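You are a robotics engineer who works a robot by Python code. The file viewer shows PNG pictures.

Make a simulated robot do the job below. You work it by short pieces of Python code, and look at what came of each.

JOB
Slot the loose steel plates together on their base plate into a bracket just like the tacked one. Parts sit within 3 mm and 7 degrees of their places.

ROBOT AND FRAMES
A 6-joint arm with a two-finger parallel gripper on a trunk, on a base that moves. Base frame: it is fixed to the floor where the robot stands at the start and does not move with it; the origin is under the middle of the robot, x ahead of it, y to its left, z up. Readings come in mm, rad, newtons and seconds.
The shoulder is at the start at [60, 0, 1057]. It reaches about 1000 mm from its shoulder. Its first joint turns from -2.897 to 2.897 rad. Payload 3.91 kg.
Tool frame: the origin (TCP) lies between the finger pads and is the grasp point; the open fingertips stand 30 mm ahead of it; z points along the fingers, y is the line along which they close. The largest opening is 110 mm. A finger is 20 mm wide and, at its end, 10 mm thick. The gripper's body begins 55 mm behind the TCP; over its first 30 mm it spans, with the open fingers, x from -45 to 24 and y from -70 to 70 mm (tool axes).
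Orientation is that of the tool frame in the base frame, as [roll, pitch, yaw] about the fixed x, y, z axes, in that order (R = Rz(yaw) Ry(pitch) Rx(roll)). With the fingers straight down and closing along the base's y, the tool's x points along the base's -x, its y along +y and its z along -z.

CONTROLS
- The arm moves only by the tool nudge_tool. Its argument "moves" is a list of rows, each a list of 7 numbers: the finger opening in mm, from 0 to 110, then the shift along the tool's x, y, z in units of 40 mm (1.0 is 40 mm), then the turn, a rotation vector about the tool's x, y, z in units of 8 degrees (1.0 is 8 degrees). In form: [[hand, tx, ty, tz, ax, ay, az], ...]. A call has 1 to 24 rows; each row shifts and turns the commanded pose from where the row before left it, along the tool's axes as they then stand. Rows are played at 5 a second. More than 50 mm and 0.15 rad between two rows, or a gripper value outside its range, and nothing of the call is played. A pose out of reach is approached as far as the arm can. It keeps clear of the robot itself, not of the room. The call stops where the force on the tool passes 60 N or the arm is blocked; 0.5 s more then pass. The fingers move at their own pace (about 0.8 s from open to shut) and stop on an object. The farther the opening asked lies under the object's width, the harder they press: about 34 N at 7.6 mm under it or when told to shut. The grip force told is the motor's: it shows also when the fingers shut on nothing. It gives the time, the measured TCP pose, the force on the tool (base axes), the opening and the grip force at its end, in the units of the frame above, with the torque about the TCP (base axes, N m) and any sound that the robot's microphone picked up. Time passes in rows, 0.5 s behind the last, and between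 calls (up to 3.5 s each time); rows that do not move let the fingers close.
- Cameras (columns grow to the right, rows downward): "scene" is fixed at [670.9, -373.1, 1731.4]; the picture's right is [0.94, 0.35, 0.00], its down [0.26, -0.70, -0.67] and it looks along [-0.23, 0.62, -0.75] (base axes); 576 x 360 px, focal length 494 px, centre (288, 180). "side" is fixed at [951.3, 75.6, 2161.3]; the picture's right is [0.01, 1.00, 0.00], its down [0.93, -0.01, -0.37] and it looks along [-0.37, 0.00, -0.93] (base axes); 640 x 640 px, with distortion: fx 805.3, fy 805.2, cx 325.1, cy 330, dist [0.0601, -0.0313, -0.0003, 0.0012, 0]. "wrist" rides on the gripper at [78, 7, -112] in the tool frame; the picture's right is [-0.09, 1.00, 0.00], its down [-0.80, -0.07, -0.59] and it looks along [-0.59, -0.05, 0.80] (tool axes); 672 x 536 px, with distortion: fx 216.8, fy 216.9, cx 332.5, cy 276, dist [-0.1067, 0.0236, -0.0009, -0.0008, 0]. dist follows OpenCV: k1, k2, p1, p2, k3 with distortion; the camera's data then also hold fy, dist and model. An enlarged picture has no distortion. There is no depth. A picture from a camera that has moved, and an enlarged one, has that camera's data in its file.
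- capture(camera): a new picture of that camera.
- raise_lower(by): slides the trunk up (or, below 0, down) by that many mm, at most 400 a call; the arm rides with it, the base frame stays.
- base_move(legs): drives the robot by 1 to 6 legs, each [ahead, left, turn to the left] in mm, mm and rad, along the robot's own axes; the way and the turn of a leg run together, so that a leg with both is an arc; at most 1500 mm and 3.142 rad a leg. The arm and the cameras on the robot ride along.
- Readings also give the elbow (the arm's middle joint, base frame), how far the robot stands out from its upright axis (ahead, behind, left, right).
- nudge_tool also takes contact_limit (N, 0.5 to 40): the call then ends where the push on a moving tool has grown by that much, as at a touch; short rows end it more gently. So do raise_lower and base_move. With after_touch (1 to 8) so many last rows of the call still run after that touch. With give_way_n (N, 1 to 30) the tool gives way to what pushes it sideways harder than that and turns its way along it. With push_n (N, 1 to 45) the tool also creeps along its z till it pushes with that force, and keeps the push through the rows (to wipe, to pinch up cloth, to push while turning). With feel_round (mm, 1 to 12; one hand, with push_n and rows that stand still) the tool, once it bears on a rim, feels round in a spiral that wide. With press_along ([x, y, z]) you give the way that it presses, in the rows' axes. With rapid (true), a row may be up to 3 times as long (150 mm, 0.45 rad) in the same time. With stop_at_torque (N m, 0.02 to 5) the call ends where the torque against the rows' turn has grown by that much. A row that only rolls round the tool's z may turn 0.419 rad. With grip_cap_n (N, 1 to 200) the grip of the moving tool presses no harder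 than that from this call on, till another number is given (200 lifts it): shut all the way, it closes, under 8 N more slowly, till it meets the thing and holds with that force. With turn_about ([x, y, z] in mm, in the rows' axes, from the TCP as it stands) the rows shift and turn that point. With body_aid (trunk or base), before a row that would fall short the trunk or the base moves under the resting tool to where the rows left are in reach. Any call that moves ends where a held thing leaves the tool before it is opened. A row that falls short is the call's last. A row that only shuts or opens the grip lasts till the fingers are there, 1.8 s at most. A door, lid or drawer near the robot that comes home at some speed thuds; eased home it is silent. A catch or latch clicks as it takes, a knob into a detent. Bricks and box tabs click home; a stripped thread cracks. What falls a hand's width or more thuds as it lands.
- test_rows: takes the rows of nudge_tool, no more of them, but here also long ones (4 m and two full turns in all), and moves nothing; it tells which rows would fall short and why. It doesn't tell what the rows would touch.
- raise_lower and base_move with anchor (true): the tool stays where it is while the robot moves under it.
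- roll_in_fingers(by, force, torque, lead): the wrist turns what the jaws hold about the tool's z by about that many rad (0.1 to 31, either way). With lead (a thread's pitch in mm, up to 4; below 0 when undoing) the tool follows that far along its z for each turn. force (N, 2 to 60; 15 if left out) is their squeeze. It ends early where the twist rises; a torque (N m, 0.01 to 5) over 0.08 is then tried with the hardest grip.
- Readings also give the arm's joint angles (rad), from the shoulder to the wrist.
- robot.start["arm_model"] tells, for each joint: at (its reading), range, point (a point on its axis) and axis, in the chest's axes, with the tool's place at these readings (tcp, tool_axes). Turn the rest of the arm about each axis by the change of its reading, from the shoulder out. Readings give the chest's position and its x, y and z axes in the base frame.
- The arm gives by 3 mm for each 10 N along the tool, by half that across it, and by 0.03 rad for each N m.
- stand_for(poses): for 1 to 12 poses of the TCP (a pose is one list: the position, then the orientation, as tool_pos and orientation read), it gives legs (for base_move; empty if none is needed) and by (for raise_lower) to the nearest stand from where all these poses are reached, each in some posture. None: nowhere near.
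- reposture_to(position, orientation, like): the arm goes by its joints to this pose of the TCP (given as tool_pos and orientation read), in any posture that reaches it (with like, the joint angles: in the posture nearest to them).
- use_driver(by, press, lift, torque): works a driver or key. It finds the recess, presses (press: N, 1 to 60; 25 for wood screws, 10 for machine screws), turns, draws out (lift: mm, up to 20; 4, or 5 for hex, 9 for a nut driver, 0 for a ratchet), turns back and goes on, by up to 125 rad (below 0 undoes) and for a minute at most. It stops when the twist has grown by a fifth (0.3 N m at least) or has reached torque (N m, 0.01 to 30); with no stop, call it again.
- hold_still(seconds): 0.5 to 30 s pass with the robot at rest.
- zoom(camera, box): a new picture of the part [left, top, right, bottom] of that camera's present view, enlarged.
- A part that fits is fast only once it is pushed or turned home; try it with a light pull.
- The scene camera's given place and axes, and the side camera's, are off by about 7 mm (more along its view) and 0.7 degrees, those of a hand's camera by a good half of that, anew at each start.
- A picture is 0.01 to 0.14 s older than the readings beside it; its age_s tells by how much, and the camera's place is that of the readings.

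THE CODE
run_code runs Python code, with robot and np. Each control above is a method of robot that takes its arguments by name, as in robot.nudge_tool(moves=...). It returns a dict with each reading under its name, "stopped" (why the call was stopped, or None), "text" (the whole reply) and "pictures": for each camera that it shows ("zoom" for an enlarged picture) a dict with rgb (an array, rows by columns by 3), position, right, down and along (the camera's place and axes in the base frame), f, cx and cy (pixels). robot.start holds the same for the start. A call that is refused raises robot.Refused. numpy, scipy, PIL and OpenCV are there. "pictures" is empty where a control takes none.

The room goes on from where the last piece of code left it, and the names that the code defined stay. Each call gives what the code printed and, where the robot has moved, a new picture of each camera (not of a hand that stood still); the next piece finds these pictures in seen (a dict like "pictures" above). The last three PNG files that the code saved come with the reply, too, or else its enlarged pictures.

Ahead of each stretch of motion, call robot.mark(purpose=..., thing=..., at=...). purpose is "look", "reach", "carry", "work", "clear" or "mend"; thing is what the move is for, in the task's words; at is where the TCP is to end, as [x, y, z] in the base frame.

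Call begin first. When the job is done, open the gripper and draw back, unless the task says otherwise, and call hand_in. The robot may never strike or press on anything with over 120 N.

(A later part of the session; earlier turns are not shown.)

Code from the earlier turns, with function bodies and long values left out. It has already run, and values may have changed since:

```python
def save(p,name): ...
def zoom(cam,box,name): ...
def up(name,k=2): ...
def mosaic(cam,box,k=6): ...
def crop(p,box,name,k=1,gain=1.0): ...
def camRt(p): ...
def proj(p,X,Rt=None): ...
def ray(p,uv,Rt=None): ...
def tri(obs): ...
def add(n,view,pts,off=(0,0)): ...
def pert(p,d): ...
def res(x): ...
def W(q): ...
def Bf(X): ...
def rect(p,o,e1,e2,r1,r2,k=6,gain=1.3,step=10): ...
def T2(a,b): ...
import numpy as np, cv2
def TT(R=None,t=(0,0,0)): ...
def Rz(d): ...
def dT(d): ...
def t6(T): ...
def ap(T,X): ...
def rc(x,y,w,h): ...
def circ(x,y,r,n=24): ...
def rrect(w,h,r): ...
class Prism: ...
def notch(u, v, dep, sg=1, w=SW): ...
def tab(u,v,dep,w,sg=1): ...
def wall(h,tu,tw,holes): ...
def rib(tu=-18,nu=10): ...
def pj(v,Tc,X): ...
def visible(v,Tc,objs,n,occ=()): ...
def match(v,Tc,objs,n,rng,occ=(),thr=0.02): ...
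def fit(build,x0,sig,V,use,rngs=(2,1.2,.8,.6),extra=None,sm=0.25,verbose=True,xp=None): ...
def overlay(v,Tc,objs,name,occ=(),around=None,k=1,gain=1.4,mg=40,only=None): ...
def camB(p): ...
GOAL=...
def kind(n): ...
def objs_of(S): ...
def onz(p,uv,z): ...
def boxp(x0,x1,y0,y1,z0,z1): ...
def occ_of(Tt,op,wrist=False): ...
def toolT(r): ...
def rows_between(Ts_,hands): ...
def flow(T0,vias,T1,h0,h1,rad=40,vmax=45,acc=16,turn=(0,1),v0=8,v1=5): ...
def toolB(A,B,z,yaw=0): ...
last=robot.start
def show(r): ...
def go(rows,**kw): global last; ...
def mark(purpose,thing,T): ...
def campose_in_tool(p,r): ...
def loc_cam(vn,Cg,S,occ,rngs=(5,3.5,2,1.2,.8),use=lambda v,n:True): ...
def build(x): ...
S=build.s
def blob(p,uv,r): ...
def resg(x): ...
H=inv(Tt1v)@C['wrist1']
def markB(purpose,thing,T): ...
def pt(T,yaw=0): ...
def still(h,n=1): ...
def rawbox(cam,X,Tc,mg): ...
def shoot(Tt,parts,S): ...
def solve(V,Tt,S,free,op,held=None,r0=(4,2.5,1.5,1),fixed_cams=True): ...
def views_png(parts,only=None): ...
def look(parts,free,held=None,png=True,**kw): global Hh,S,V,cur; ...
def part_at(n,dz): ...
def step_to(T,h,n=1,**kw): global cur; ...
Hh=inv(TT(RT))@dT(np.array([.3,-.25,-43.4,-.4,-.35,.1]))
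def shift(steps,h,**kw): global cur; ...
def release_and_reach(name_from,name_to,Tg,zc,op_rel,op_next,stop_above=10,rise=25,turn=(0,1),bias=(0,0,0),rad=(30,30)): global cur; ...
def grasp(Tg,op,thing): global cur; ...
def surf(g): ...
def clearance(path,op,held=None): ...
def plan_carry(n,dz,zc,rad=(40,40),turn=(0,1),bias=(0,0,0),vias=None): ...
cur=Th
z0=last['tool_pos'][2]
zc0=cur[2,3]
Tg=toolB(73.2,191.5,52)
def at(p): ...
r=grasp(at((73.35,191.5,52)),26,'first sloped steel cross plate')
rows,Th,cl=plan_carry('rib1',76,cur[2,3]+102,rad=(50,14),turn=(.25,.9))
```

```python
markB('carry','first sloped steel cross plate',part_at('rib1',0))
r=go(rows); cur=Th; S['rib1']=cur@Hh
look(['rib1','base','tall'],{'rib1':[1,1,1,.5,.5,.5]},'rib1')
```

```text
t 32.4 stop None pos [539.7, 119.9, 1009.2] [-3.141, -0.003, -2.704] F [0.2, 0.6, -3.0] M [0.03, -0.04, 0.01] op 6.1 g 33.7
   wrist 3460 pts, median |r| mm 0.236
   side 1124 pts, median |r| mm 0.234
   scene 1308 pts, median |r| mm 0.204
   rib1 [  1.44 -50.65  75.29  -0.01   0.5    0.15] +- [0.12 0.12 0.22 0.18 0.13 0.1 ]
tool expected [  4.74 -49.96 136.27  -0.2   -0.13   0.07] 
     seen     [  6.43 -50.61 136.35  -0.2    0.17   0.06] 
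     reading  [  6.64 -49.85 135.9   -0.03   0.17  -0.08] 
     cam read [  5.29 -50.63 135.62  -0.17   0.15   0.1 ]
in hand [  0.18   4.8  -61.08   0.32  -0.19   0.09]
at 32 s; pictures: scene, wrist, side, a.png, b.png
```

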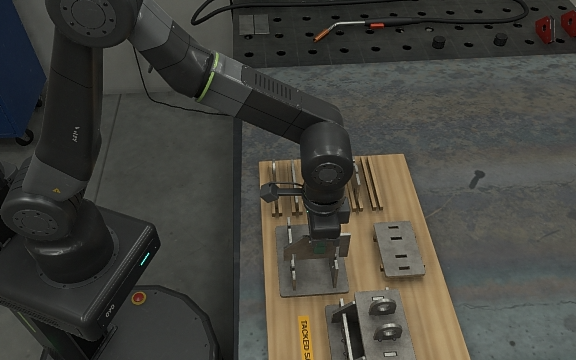

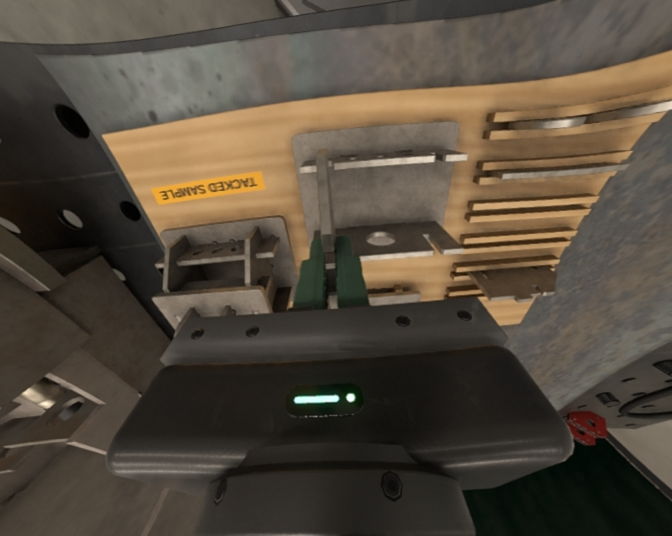

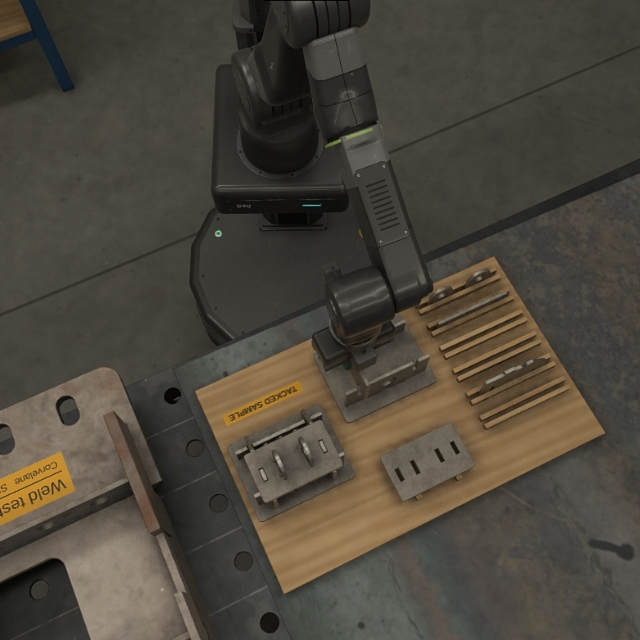

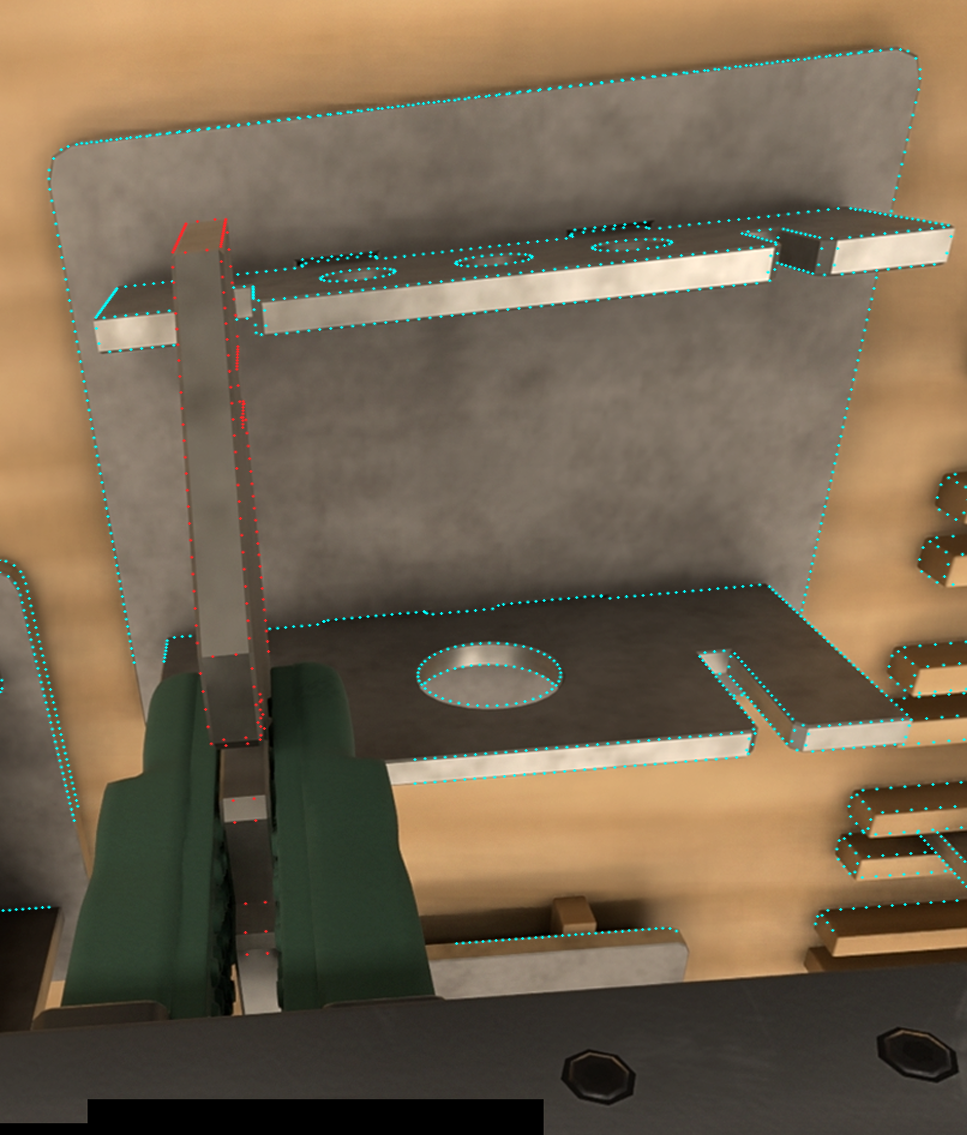

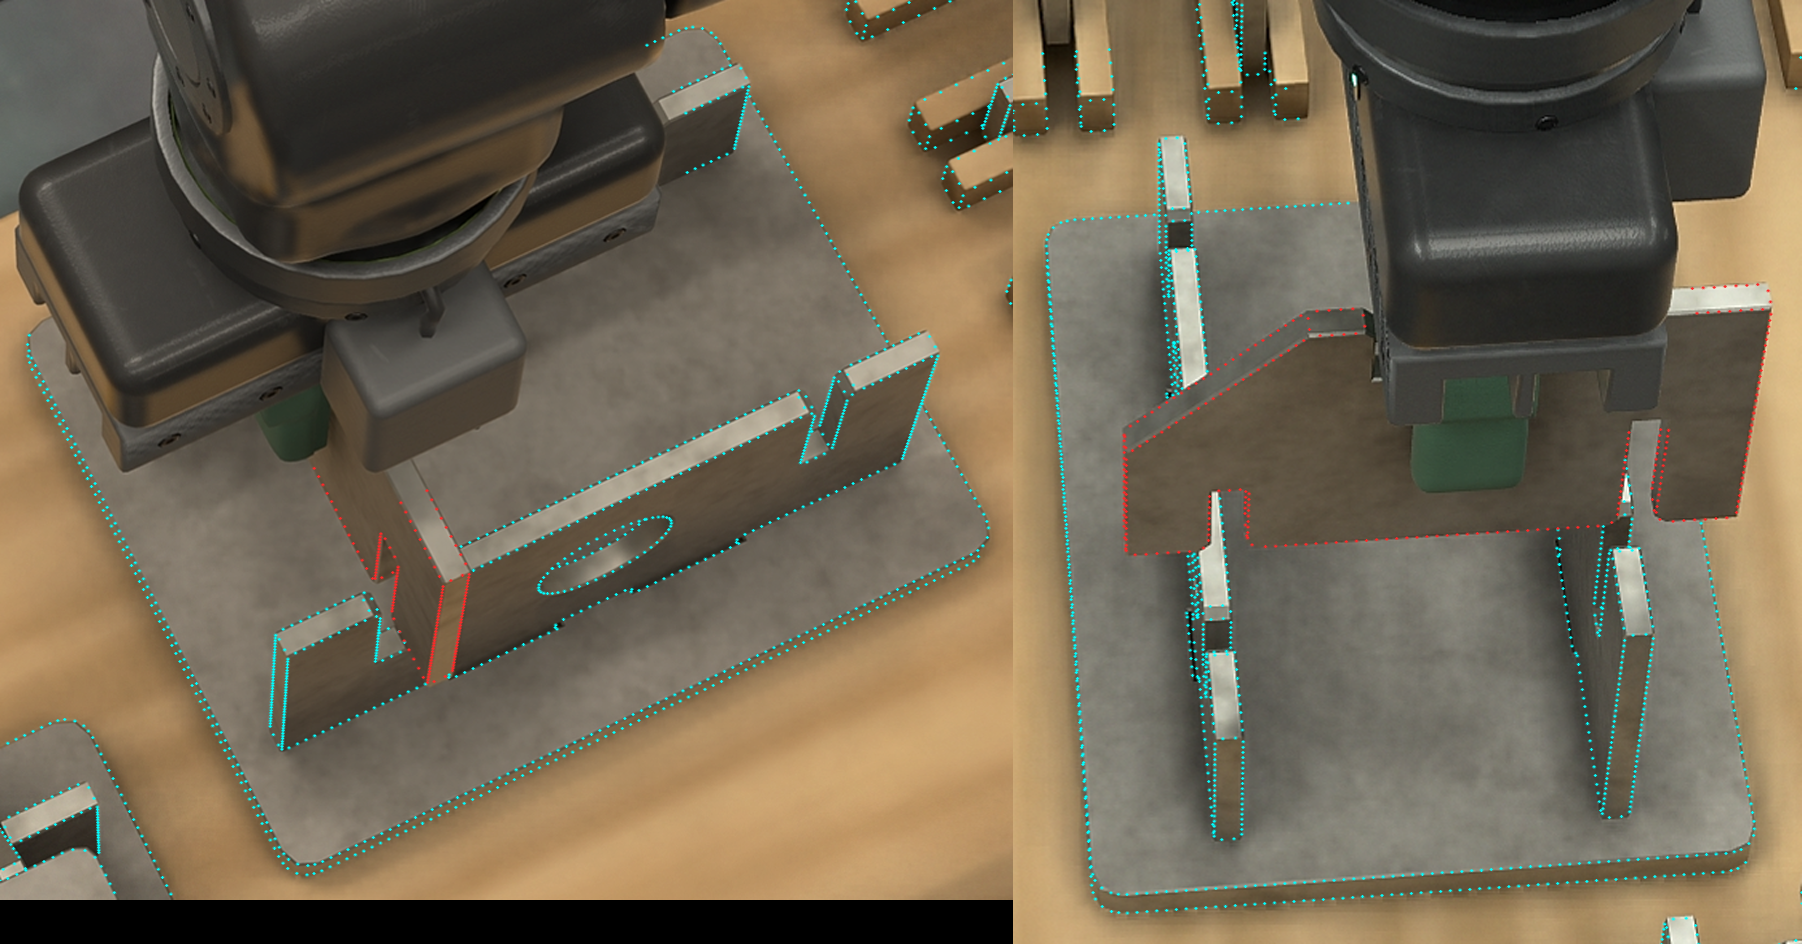

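```python
overlay(V['wrist'],cur@H,objs_of(S),'c.png',occ_of(cur,6,True),around=['s_base','s_top'],k=2,gain=2.2)
def lower(n,corr,yaw,dzs,lim=8,h=0):
    global cur
    z0=last['tool_pos'][2]; zc0=cur[2,3]; Ts_=[cur]
    for i,dz in enumerate(dzs):
        T=TT(None,np.r_[corr if i==0 else (0,0),-dz])@Ts_[-1]
        if i==0: T[:3,:3]=Rz(yaw)@T[:3,:3]
        Ts_.append(T)
    r=go(rows_between(Ts_,[h]*len(dzs)),contact_limit=lim); cur=Ts_[-1].copy(); print('went',r['tool_pos'][2]-z0,'of',-sum(dzs))
    cur[2,3]=zc0+r['tool_pos'][2]-z0; S[n]=cur@Hh; return r
r=lower('rib1',(-1.3,.75),-.55,[3,4,5,5,5,5,4])
look(['rib1','base','tall'],{'rib1':[1,1,1,.5,.5,.5],'tall':[1,1,.05,.05,1,.5]},'rib1')
```

```text
t 34.2 stop None pos [537.7, 118.4, 979.5] [-3.14, 0.003, -2.711] F [0.1, -0.8, -2.7] M [0.02, 0.0, -0.01] op 6.1 g 34.2
went -29.700000000000045 of -31
   wrist 2860 pts, median |r| mm 0.229
   side 1104 pts, median |r| mm 0.230
   scene 1154 pts, median |r| mm 0.205
   rib1 [ -0.69 -49.67  45.69  -0.09   0.07  -0.3 ] +- [0.12 0.12 0.22 0.18 0.13 0.1 ]
   tall [39.8  -0.14 -0.02 -0.02 -0.11 -0.12] +- [0.11 0.09 0.05 0.05 0.12 0.06]
tool expected [  5.13 -49.86 106.65  -0.2    0.18  -0.49] 
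     seen     [  4.11 -49.51 106.38  -0.36   0.02  -0.35] 
     reading  [  4.2  -50.36 106.2   -0.09  -0.17  -0.48] 
     cam read [  3.65 -49.73 106.04  -0.15  -0.24  -0.47]
in hand [  0.19   4.78 -60.69   0.05  -0.27   0.05]
at 34 s; pictures: scene, wrist, side, c.png, a.png, b.png
```

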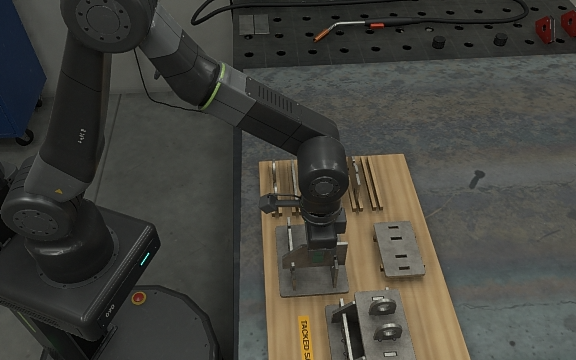

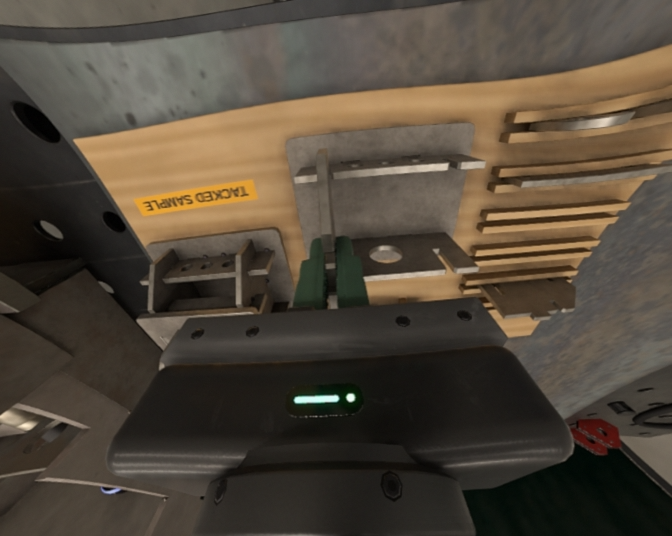

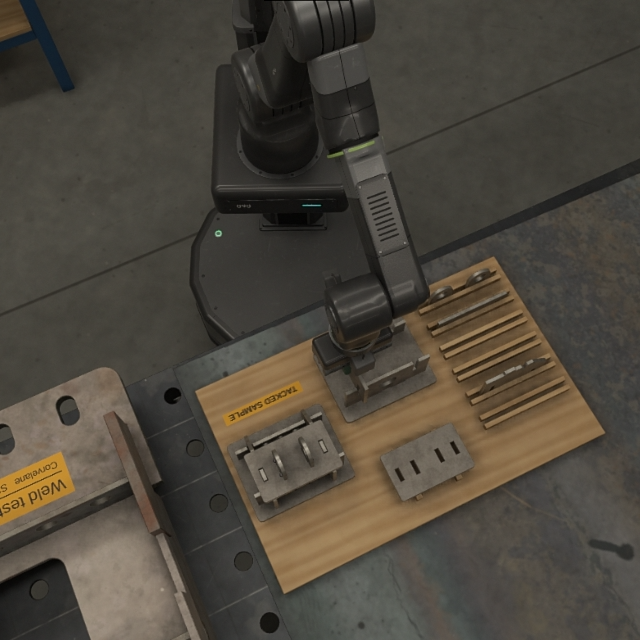

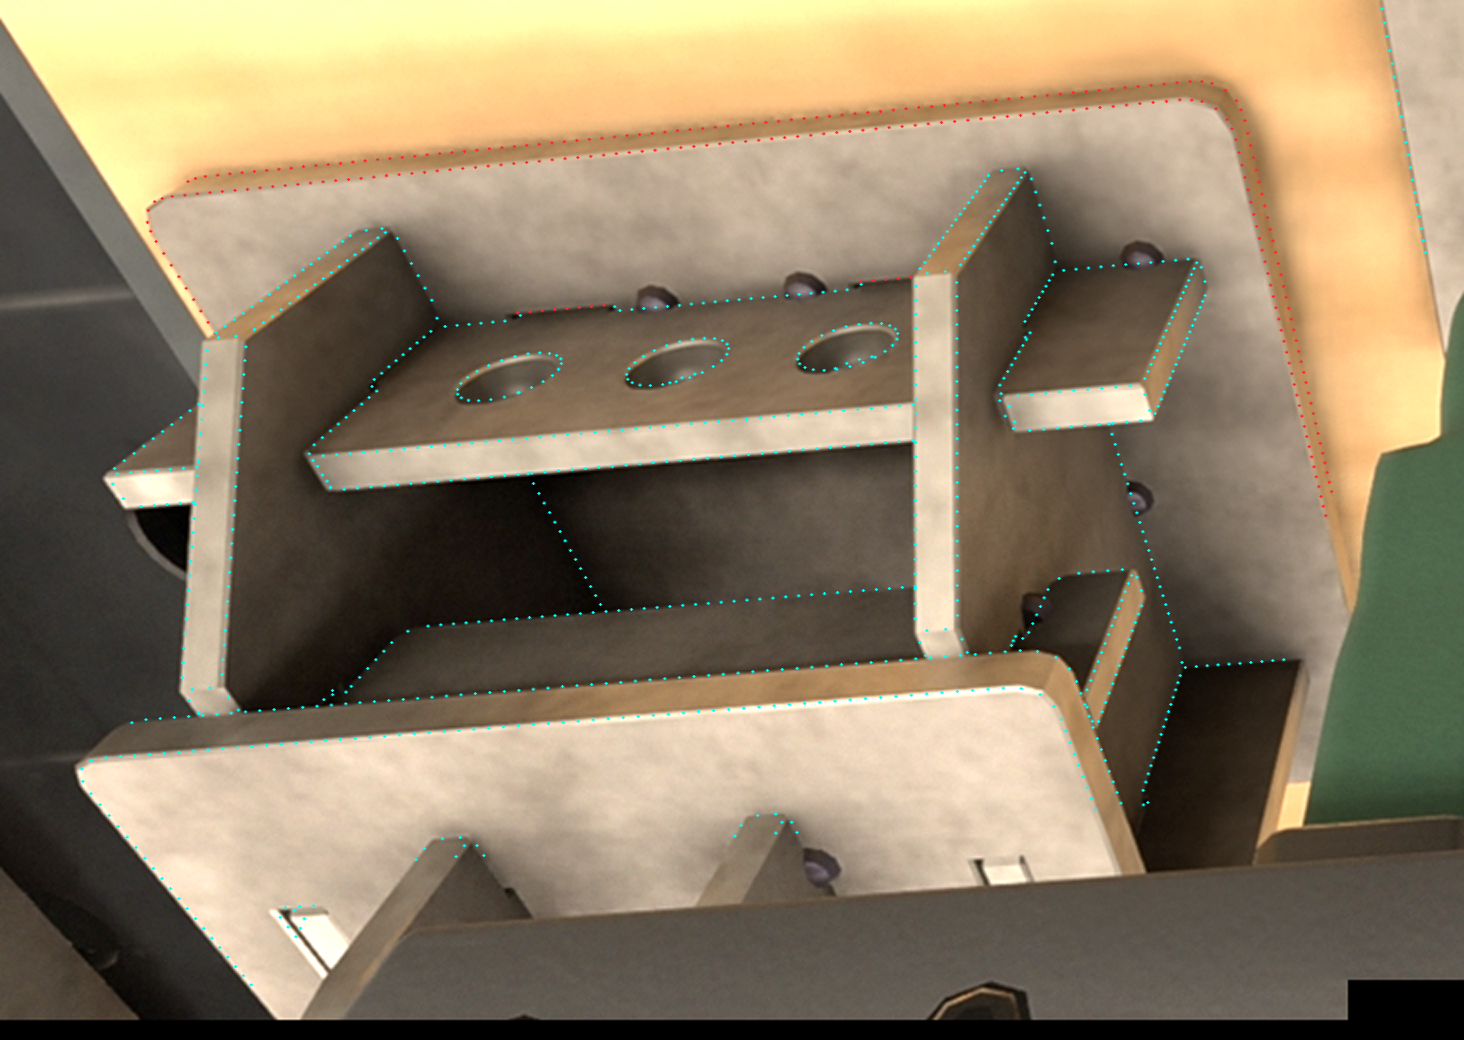

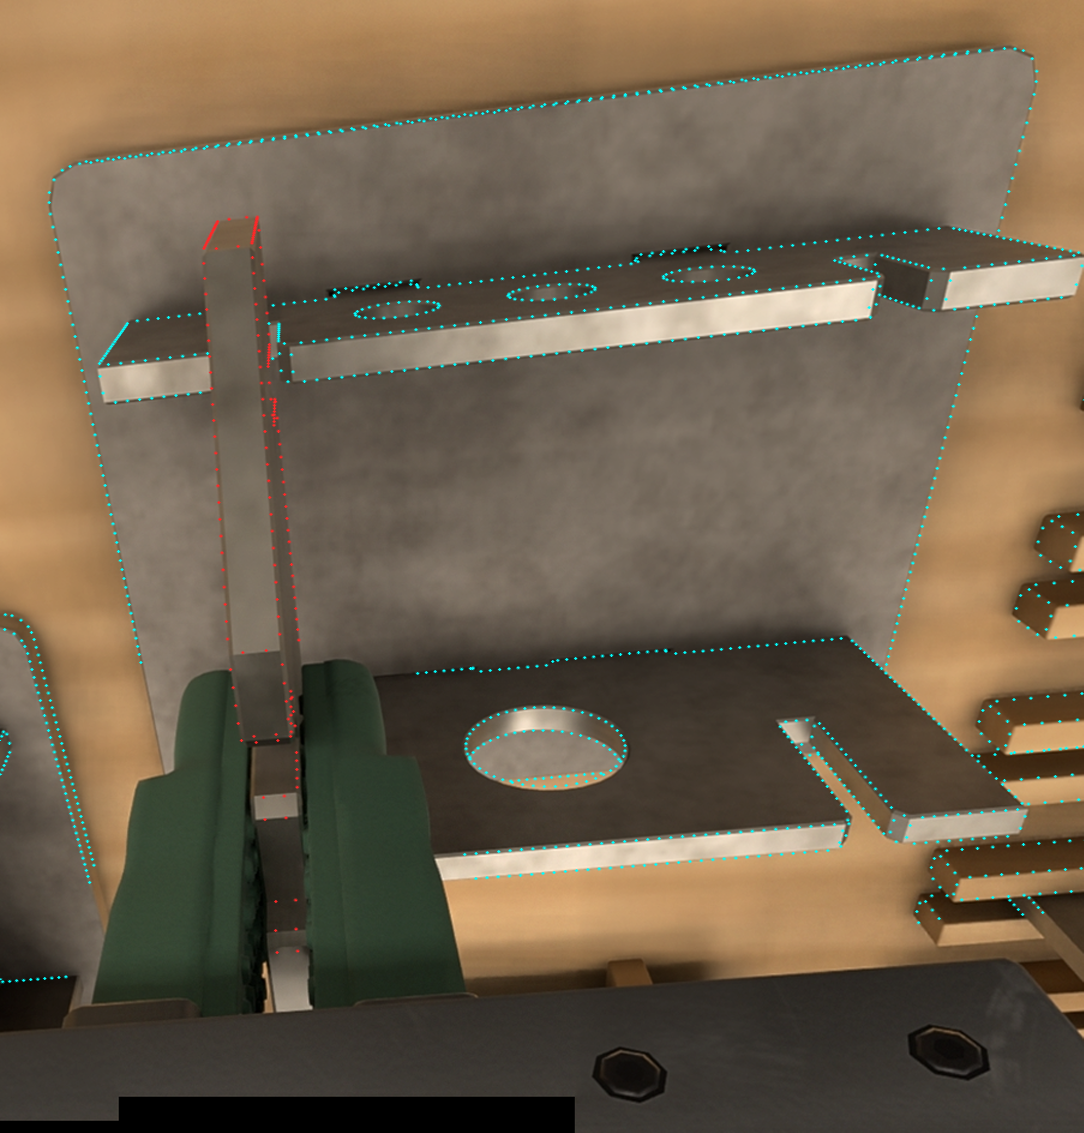

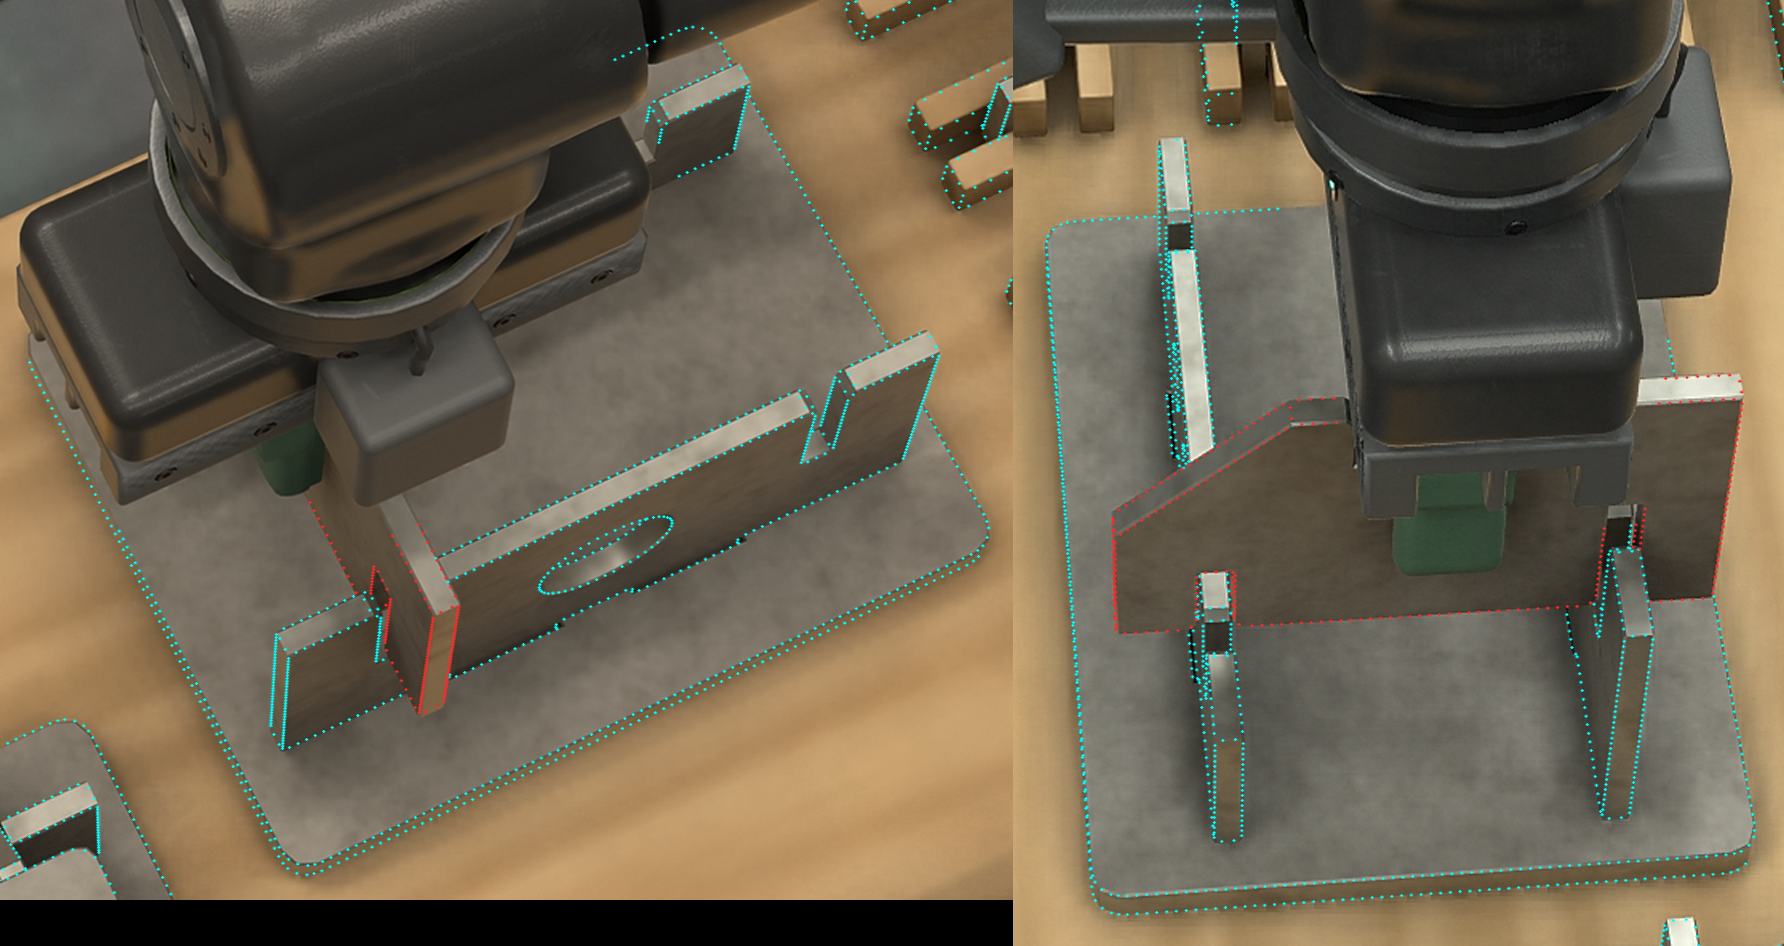

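```python
r=lower('rib1',(.7,-.15),0,[5,5,5,5,5,5,5,5,4,3.5])
look(['rib1','base','tall'],{'rib1':[1,1,1,.5,.5,.5],'tall':[1,1,.05,.05,1,.5],'low':[1,1,.05,.05,1,.5]},'rib1')
```

```text
t 37.0 stop stopped in row 10: the force on the tool changed by as much as was asked; the commanded pose now lies on the row's line, as far along as the tool got pos [538.3, 119.9, 935.5] [-3.138, 0.003, -2.711] F [0.1, 0.3, -2.9] M [-0.02, -0.02, 0.0] op 6.1 g 34.4
went -44.0 of -47.5
   wrist 1917 pts, median |r| mm 0.219
   side 997 pts, median |r| mm 0.215
   scene 1037 pts, median |r| mm 0.215
   rib1 [  0.68 -49.58  -0.1   -0.16  -0.01  -0.49] +- [0.13 0.16 0.24 0.2  0.14 0.11]
   tall [40.26  0.15 -0.04 -0.02 -0.18  0.34] +- [0.11 0.09 0.05 0.05 0.13 0.06]
   low [-39.82   0.54   0.     0.     0.25   0.01] +- [0.1  0.14 0.05 0.05 0.19 0.06]
tool expected [  4.81 -49.66  62.38  -0.36   0.02  -0.35] 
     seen     [  5.05 -49.22  61.35  -0.46   0.19  -0.35] 
     reading  [  5.38 -49.25  62.2   -0.21  -0.17  -0.48] 
     cam read [  5.23 -48.6   60.71  -0.19  -0.21  -0.4 ]
in hand [  0.1    4.17 -61.47  -0.2   -0.3   -0.14]
at 37 s; pictures: scene, wrist, side, a.png, b.png
```

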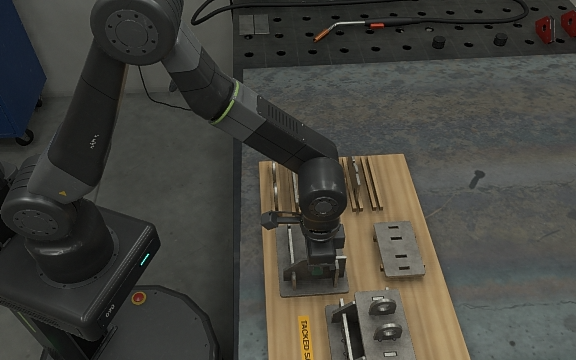

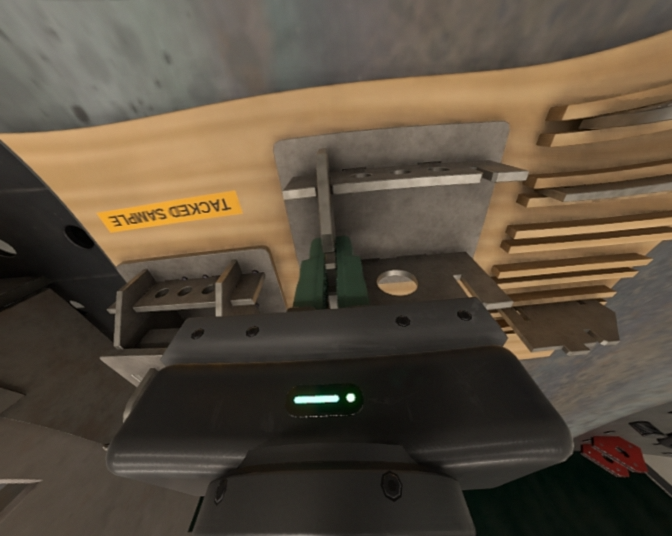

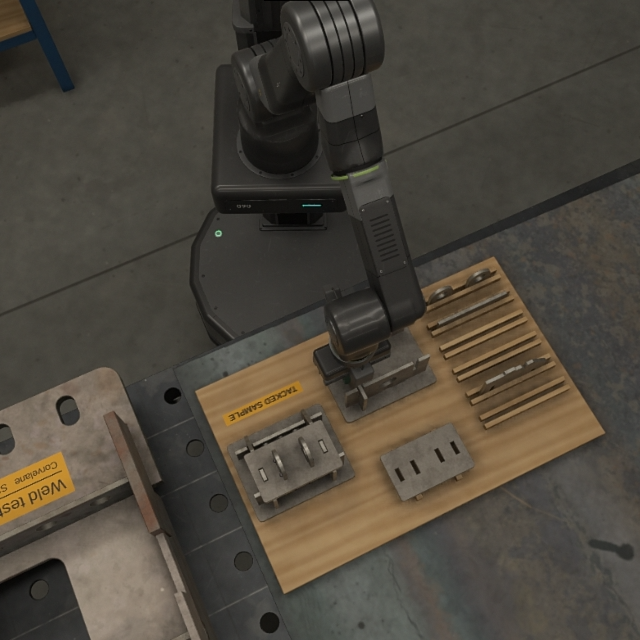

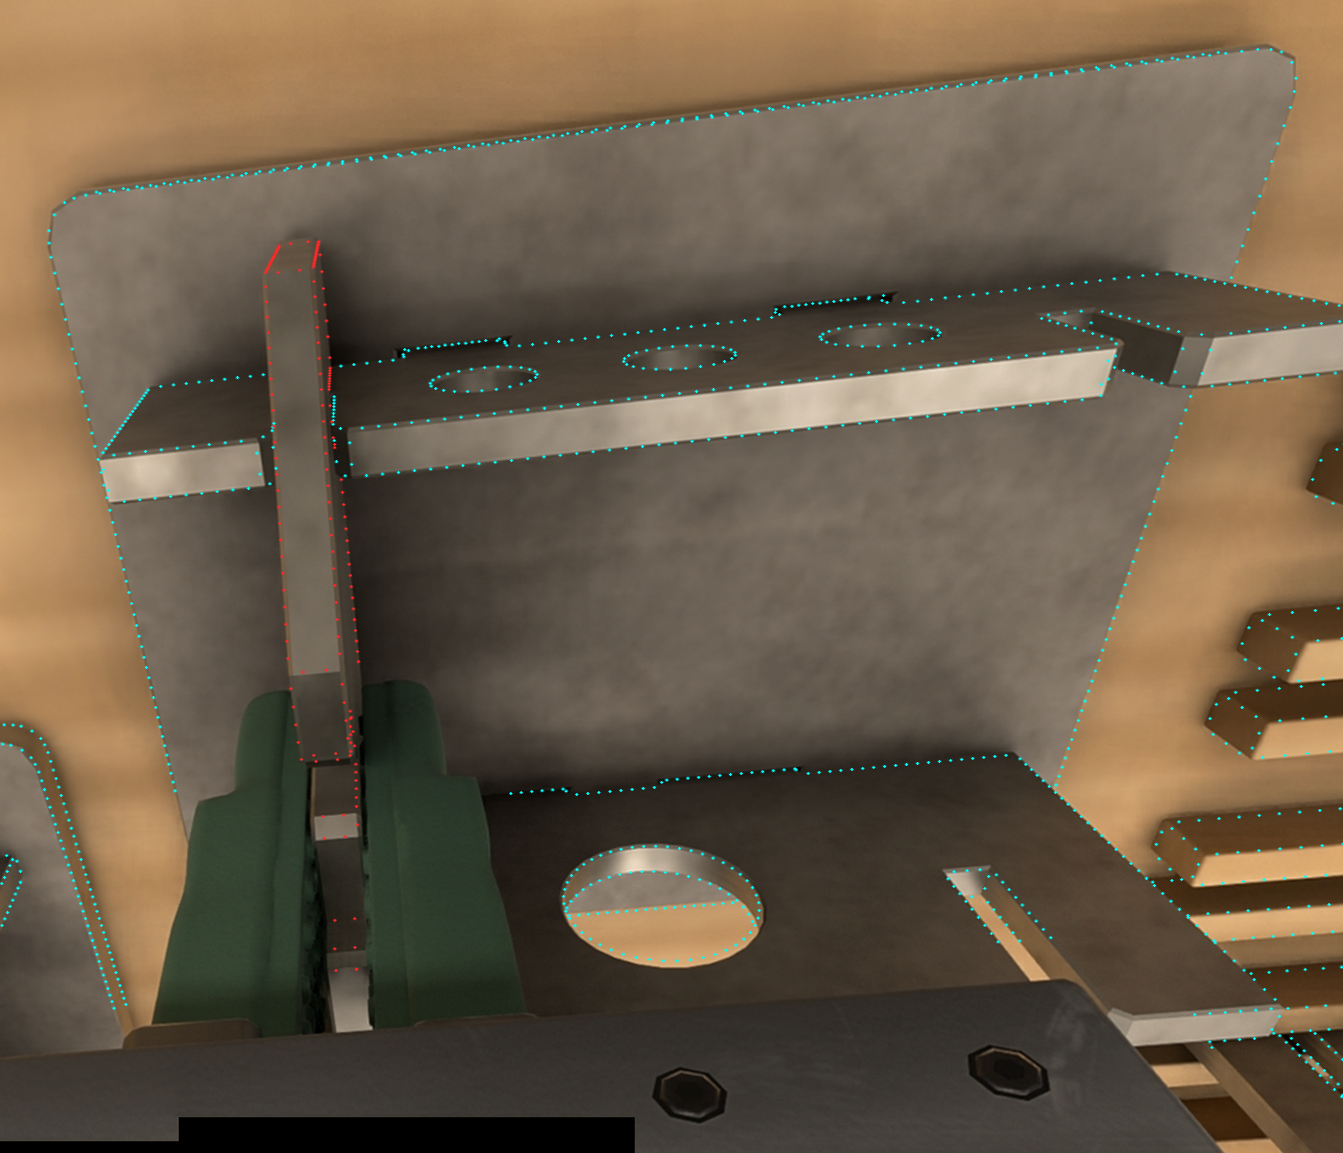

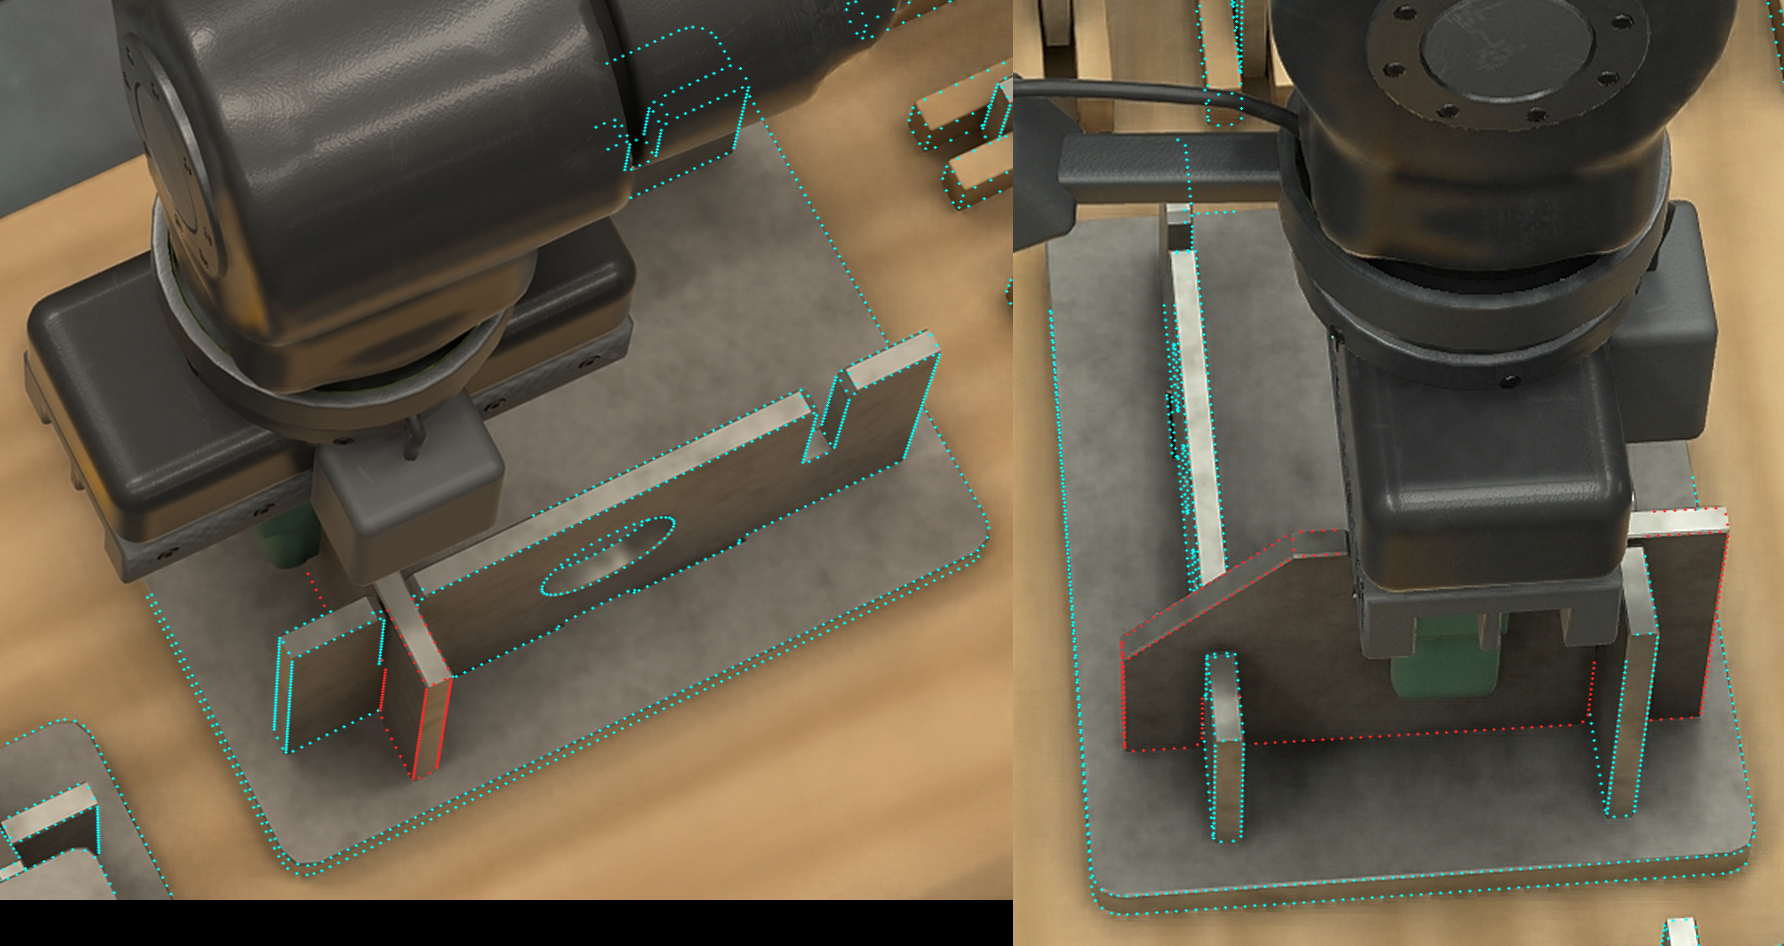

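```python
Tg=toolB(118.2,191.5,52)
r=release_and_reach('first sloped steel cross plate','second sloped steel cross plate',Tg,132,26,26,rise=52,rad=(18,30),turn=(.02,.85))
look(['rib2','base','tall'],{'tall':[1,1,.05,.05,1,.5],'rib1':[1,1,.5,.3,1,.5],'low':[1,1,.05,.05,1,.5]})
```

```text
t 38.7 stop None pos [536.9, 119.2, 986.2] [-3.138, 0.001, -2.711] F [-0.7, 0.6, -0.2] M [-0.02, 0.02, 0.03] op 25.5 g 0.1
[[5.0, -49.0, 113.0], [7.0, -44.0, 129.0], [19.0, -20.0, 132.0], [28.0, -0.0, 132.0], [37.0, 20.0, 132.0], [47.0, 39.0, 132.0], [56.0, 59.0, 132.0], [65.0, 79.0, 132.0], [74.0, 98.0, 132.0], [84.0, 118.0, 132.0], [93.0, 138.0, 132.0], [102.0, 157.0, 132.0], [113.0, 181.0, 128.0], [118.0, 192.0, 97.0], [118.0, 192.0, 73.0], [118.0, 192.0, 62.0]]
t 42.1 stop None pos [537.7, 387.2, 936.7] [-3.14, -0.006, 2.011] F [-0.4, -0.1, 0.8] M [-0.02, -0.01, 0.01] op 25.5 g 0.1
   wrist 1296 pts, median |r| mm 0.151
   side 2561 pts, median |r| mm 0.215
   scene 3179 pts, median |r| mm 0.209
   tall [40.17  0.18 -0.05 -0.02 -0.05  0.35] +- [0.1  0.1  0.05 0.05 0.11 0.05]
   rib1 [  0.65 -49.71  -0.13  -0.2   -0.06  -0.42] +- [0.13 0.14 0.22 0.15 0.12 0.09]
   low [-39.63   0.5   -0.01  -0.    -0.01   0.02] +- [0.1  0.12 0.05 0.05 0.18 0.06]
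tool expected [118.2 191.5  62.    0.    0.    0. ] 
     seen     [117.03 191.7   62.07   0.35  -0.05   0.15] 
     reading  [118.43 192.96  63.4    0.34   0.09   0.07] 
     cam read [118.27 193.07  62.76   0.25   0.03   0.2 ]
at 42 s; pictures: scene, wrist, side, a.png
```

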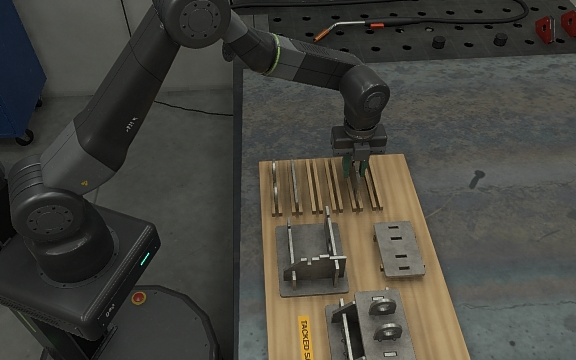

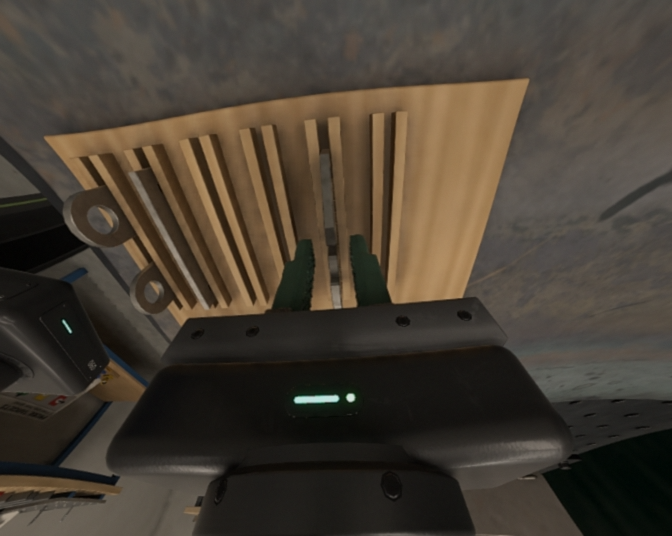

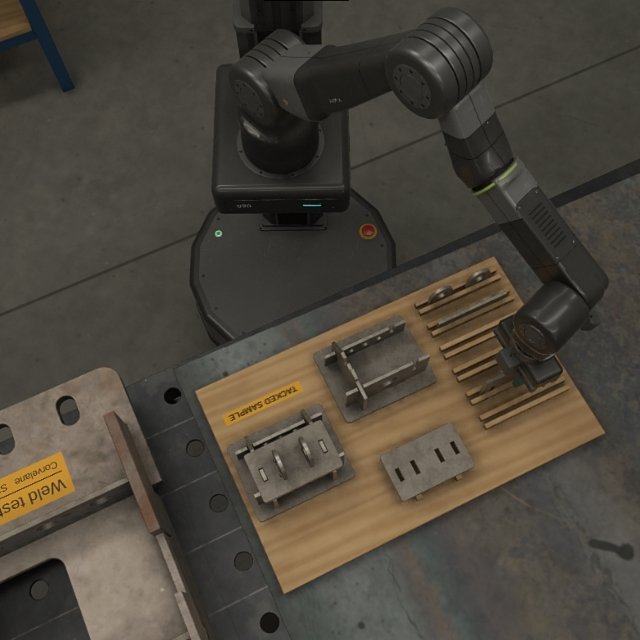

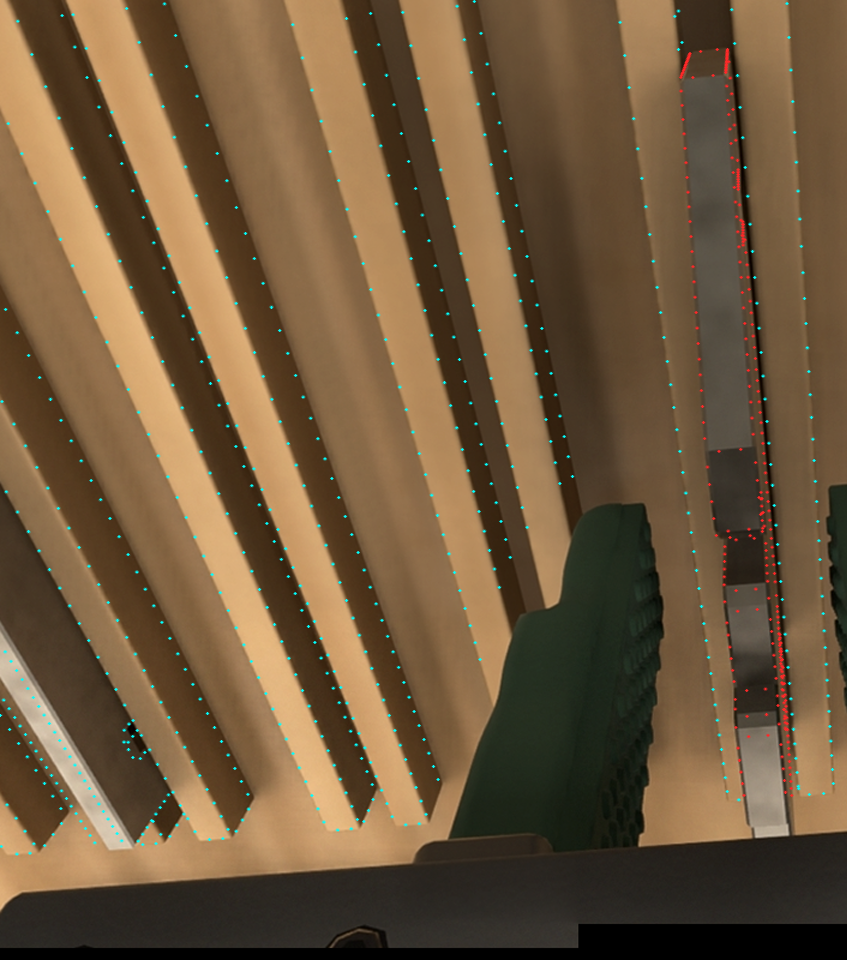

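```python
r=grasp(at((118.1,191.5,52)),26,'second sloped steel cross plate')
look(['rib2','rail6','rail11'],{'rib2':[1.5,1,.3,.3,1,1]},'rib2',png=False)
assert 4<last['opening']<8
GOAL['rib2']=TT(Rz(89.8),(.25,50.35,0))
rows,Th,cl=plan_carry('rib2',76,cur[2,3]+102,rad=(55,14),turn=(.17,.92))
assert min(c[0] for c in cl[3:-2])>=12 and len(rows)<=24
markB('carry','second sloped steel cross plate',part_at('rib2',0))
r=go(rows); cur=Th; S['rib2']=cur@Hh
look(['rib2','base','tall'],{'rib2':[1,1,1,.5,.5,.5]},'rib2')
```

```text
t 43.4 stop None pos [539.3, 385.5, 925.6] [3.136, -0.003, 2.01] F [-0.8, -0.6, 0.0] M [0.01, 0.04, -0.01] op 5.9 g 34.1
   wrist 1175 pts, median |r| mm 0.215
   side 745 pts, median |r| mm 0.224
   scene 830 pts, median |r| mm 0.248
   rib2 [118.95 195.3   -8.45  -0.15  -0.59   0.07] +- [0.13 0.22 0.23 0.21 0.15 0.1 ]
tool expected [118.1  191.5   52.     0.35  -0.05   0.15] 
     seen     [118.3  191.49  51.61   0.22  -0.48   0.14] 
     reading  [119.16 190.74  52.3    0.17  -0.32   0.01] 
     cam read [118.84 192.71  52.04   0.16  -0.46   0.13]
in hand [  0.16   3.57 -60.08  -0.37  -0.11  -0.06]
[119. 195.   2.   0.] (1, 'rail9')
[119. 195.  25.   0.] (4, 'rail9')
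[118. 194.  53.   2.] (28, 'rail8')
[114. 190.  71.  10.] (40, '')
[106. 181.  83.  18.] (40, '')
[ 97. 170.  90.  26.] (40, '')
[ 87. 158.  93.  34.] (40, '')
[ 76. 145.  94.  42.] (40, '')
[ 66. 132.  94.  50.] (40, '')
[ 55. 120.  94.  59.] (40, '')
[ 45. 107.  94.  67.] (37, 'tall')
[35. 94. 94. 75.] (28, 'tall')
[25. 81. 94. 83.] (24, 'tall')
[10. 63. 94. 89.] (24, 'tall')
[ 1. 51. 84. 90.] (16, 'tall')
[ 0. 50. 76. 90.] (8, 'tall')
t 47.1 stop None pos [496.3, 208.7, 1011.2] [3.139, -0.009, -2.71] F [0.7, 0.0, -3.4] M [-0.01, -0.02, 0.05] op 5.9 g 33.7
   wrist 3601 pts, median |r| mm 0.241
   side 1522 pts, median |r| mm 0.207
   scene 2262 pts, median |r| mm 0.208
   rib2 [ 1.76 50.67 75.84  0.08  0.26 -0.56] +- [0.12 0.11 0.19 0.17 0.14 0.11]
tool expected [  4.22  50.3  136.06  -0.11   0.37  -0.14] 
     seen     [  5.8   50.89 136.46  -0.28   0.6   -0.33] 
     reading  [  5.1   48.98 137.9    0.15   0.52  -0.42] 
     cam read [  5.09  50.84 136.91   0.1    0.43  -0.35]
in hand [  0.05   3.4  -60.66  -0.34  -0.37  -0.23]
at 47 s; pictures: scene, wrist, side, a.png, b.png
```

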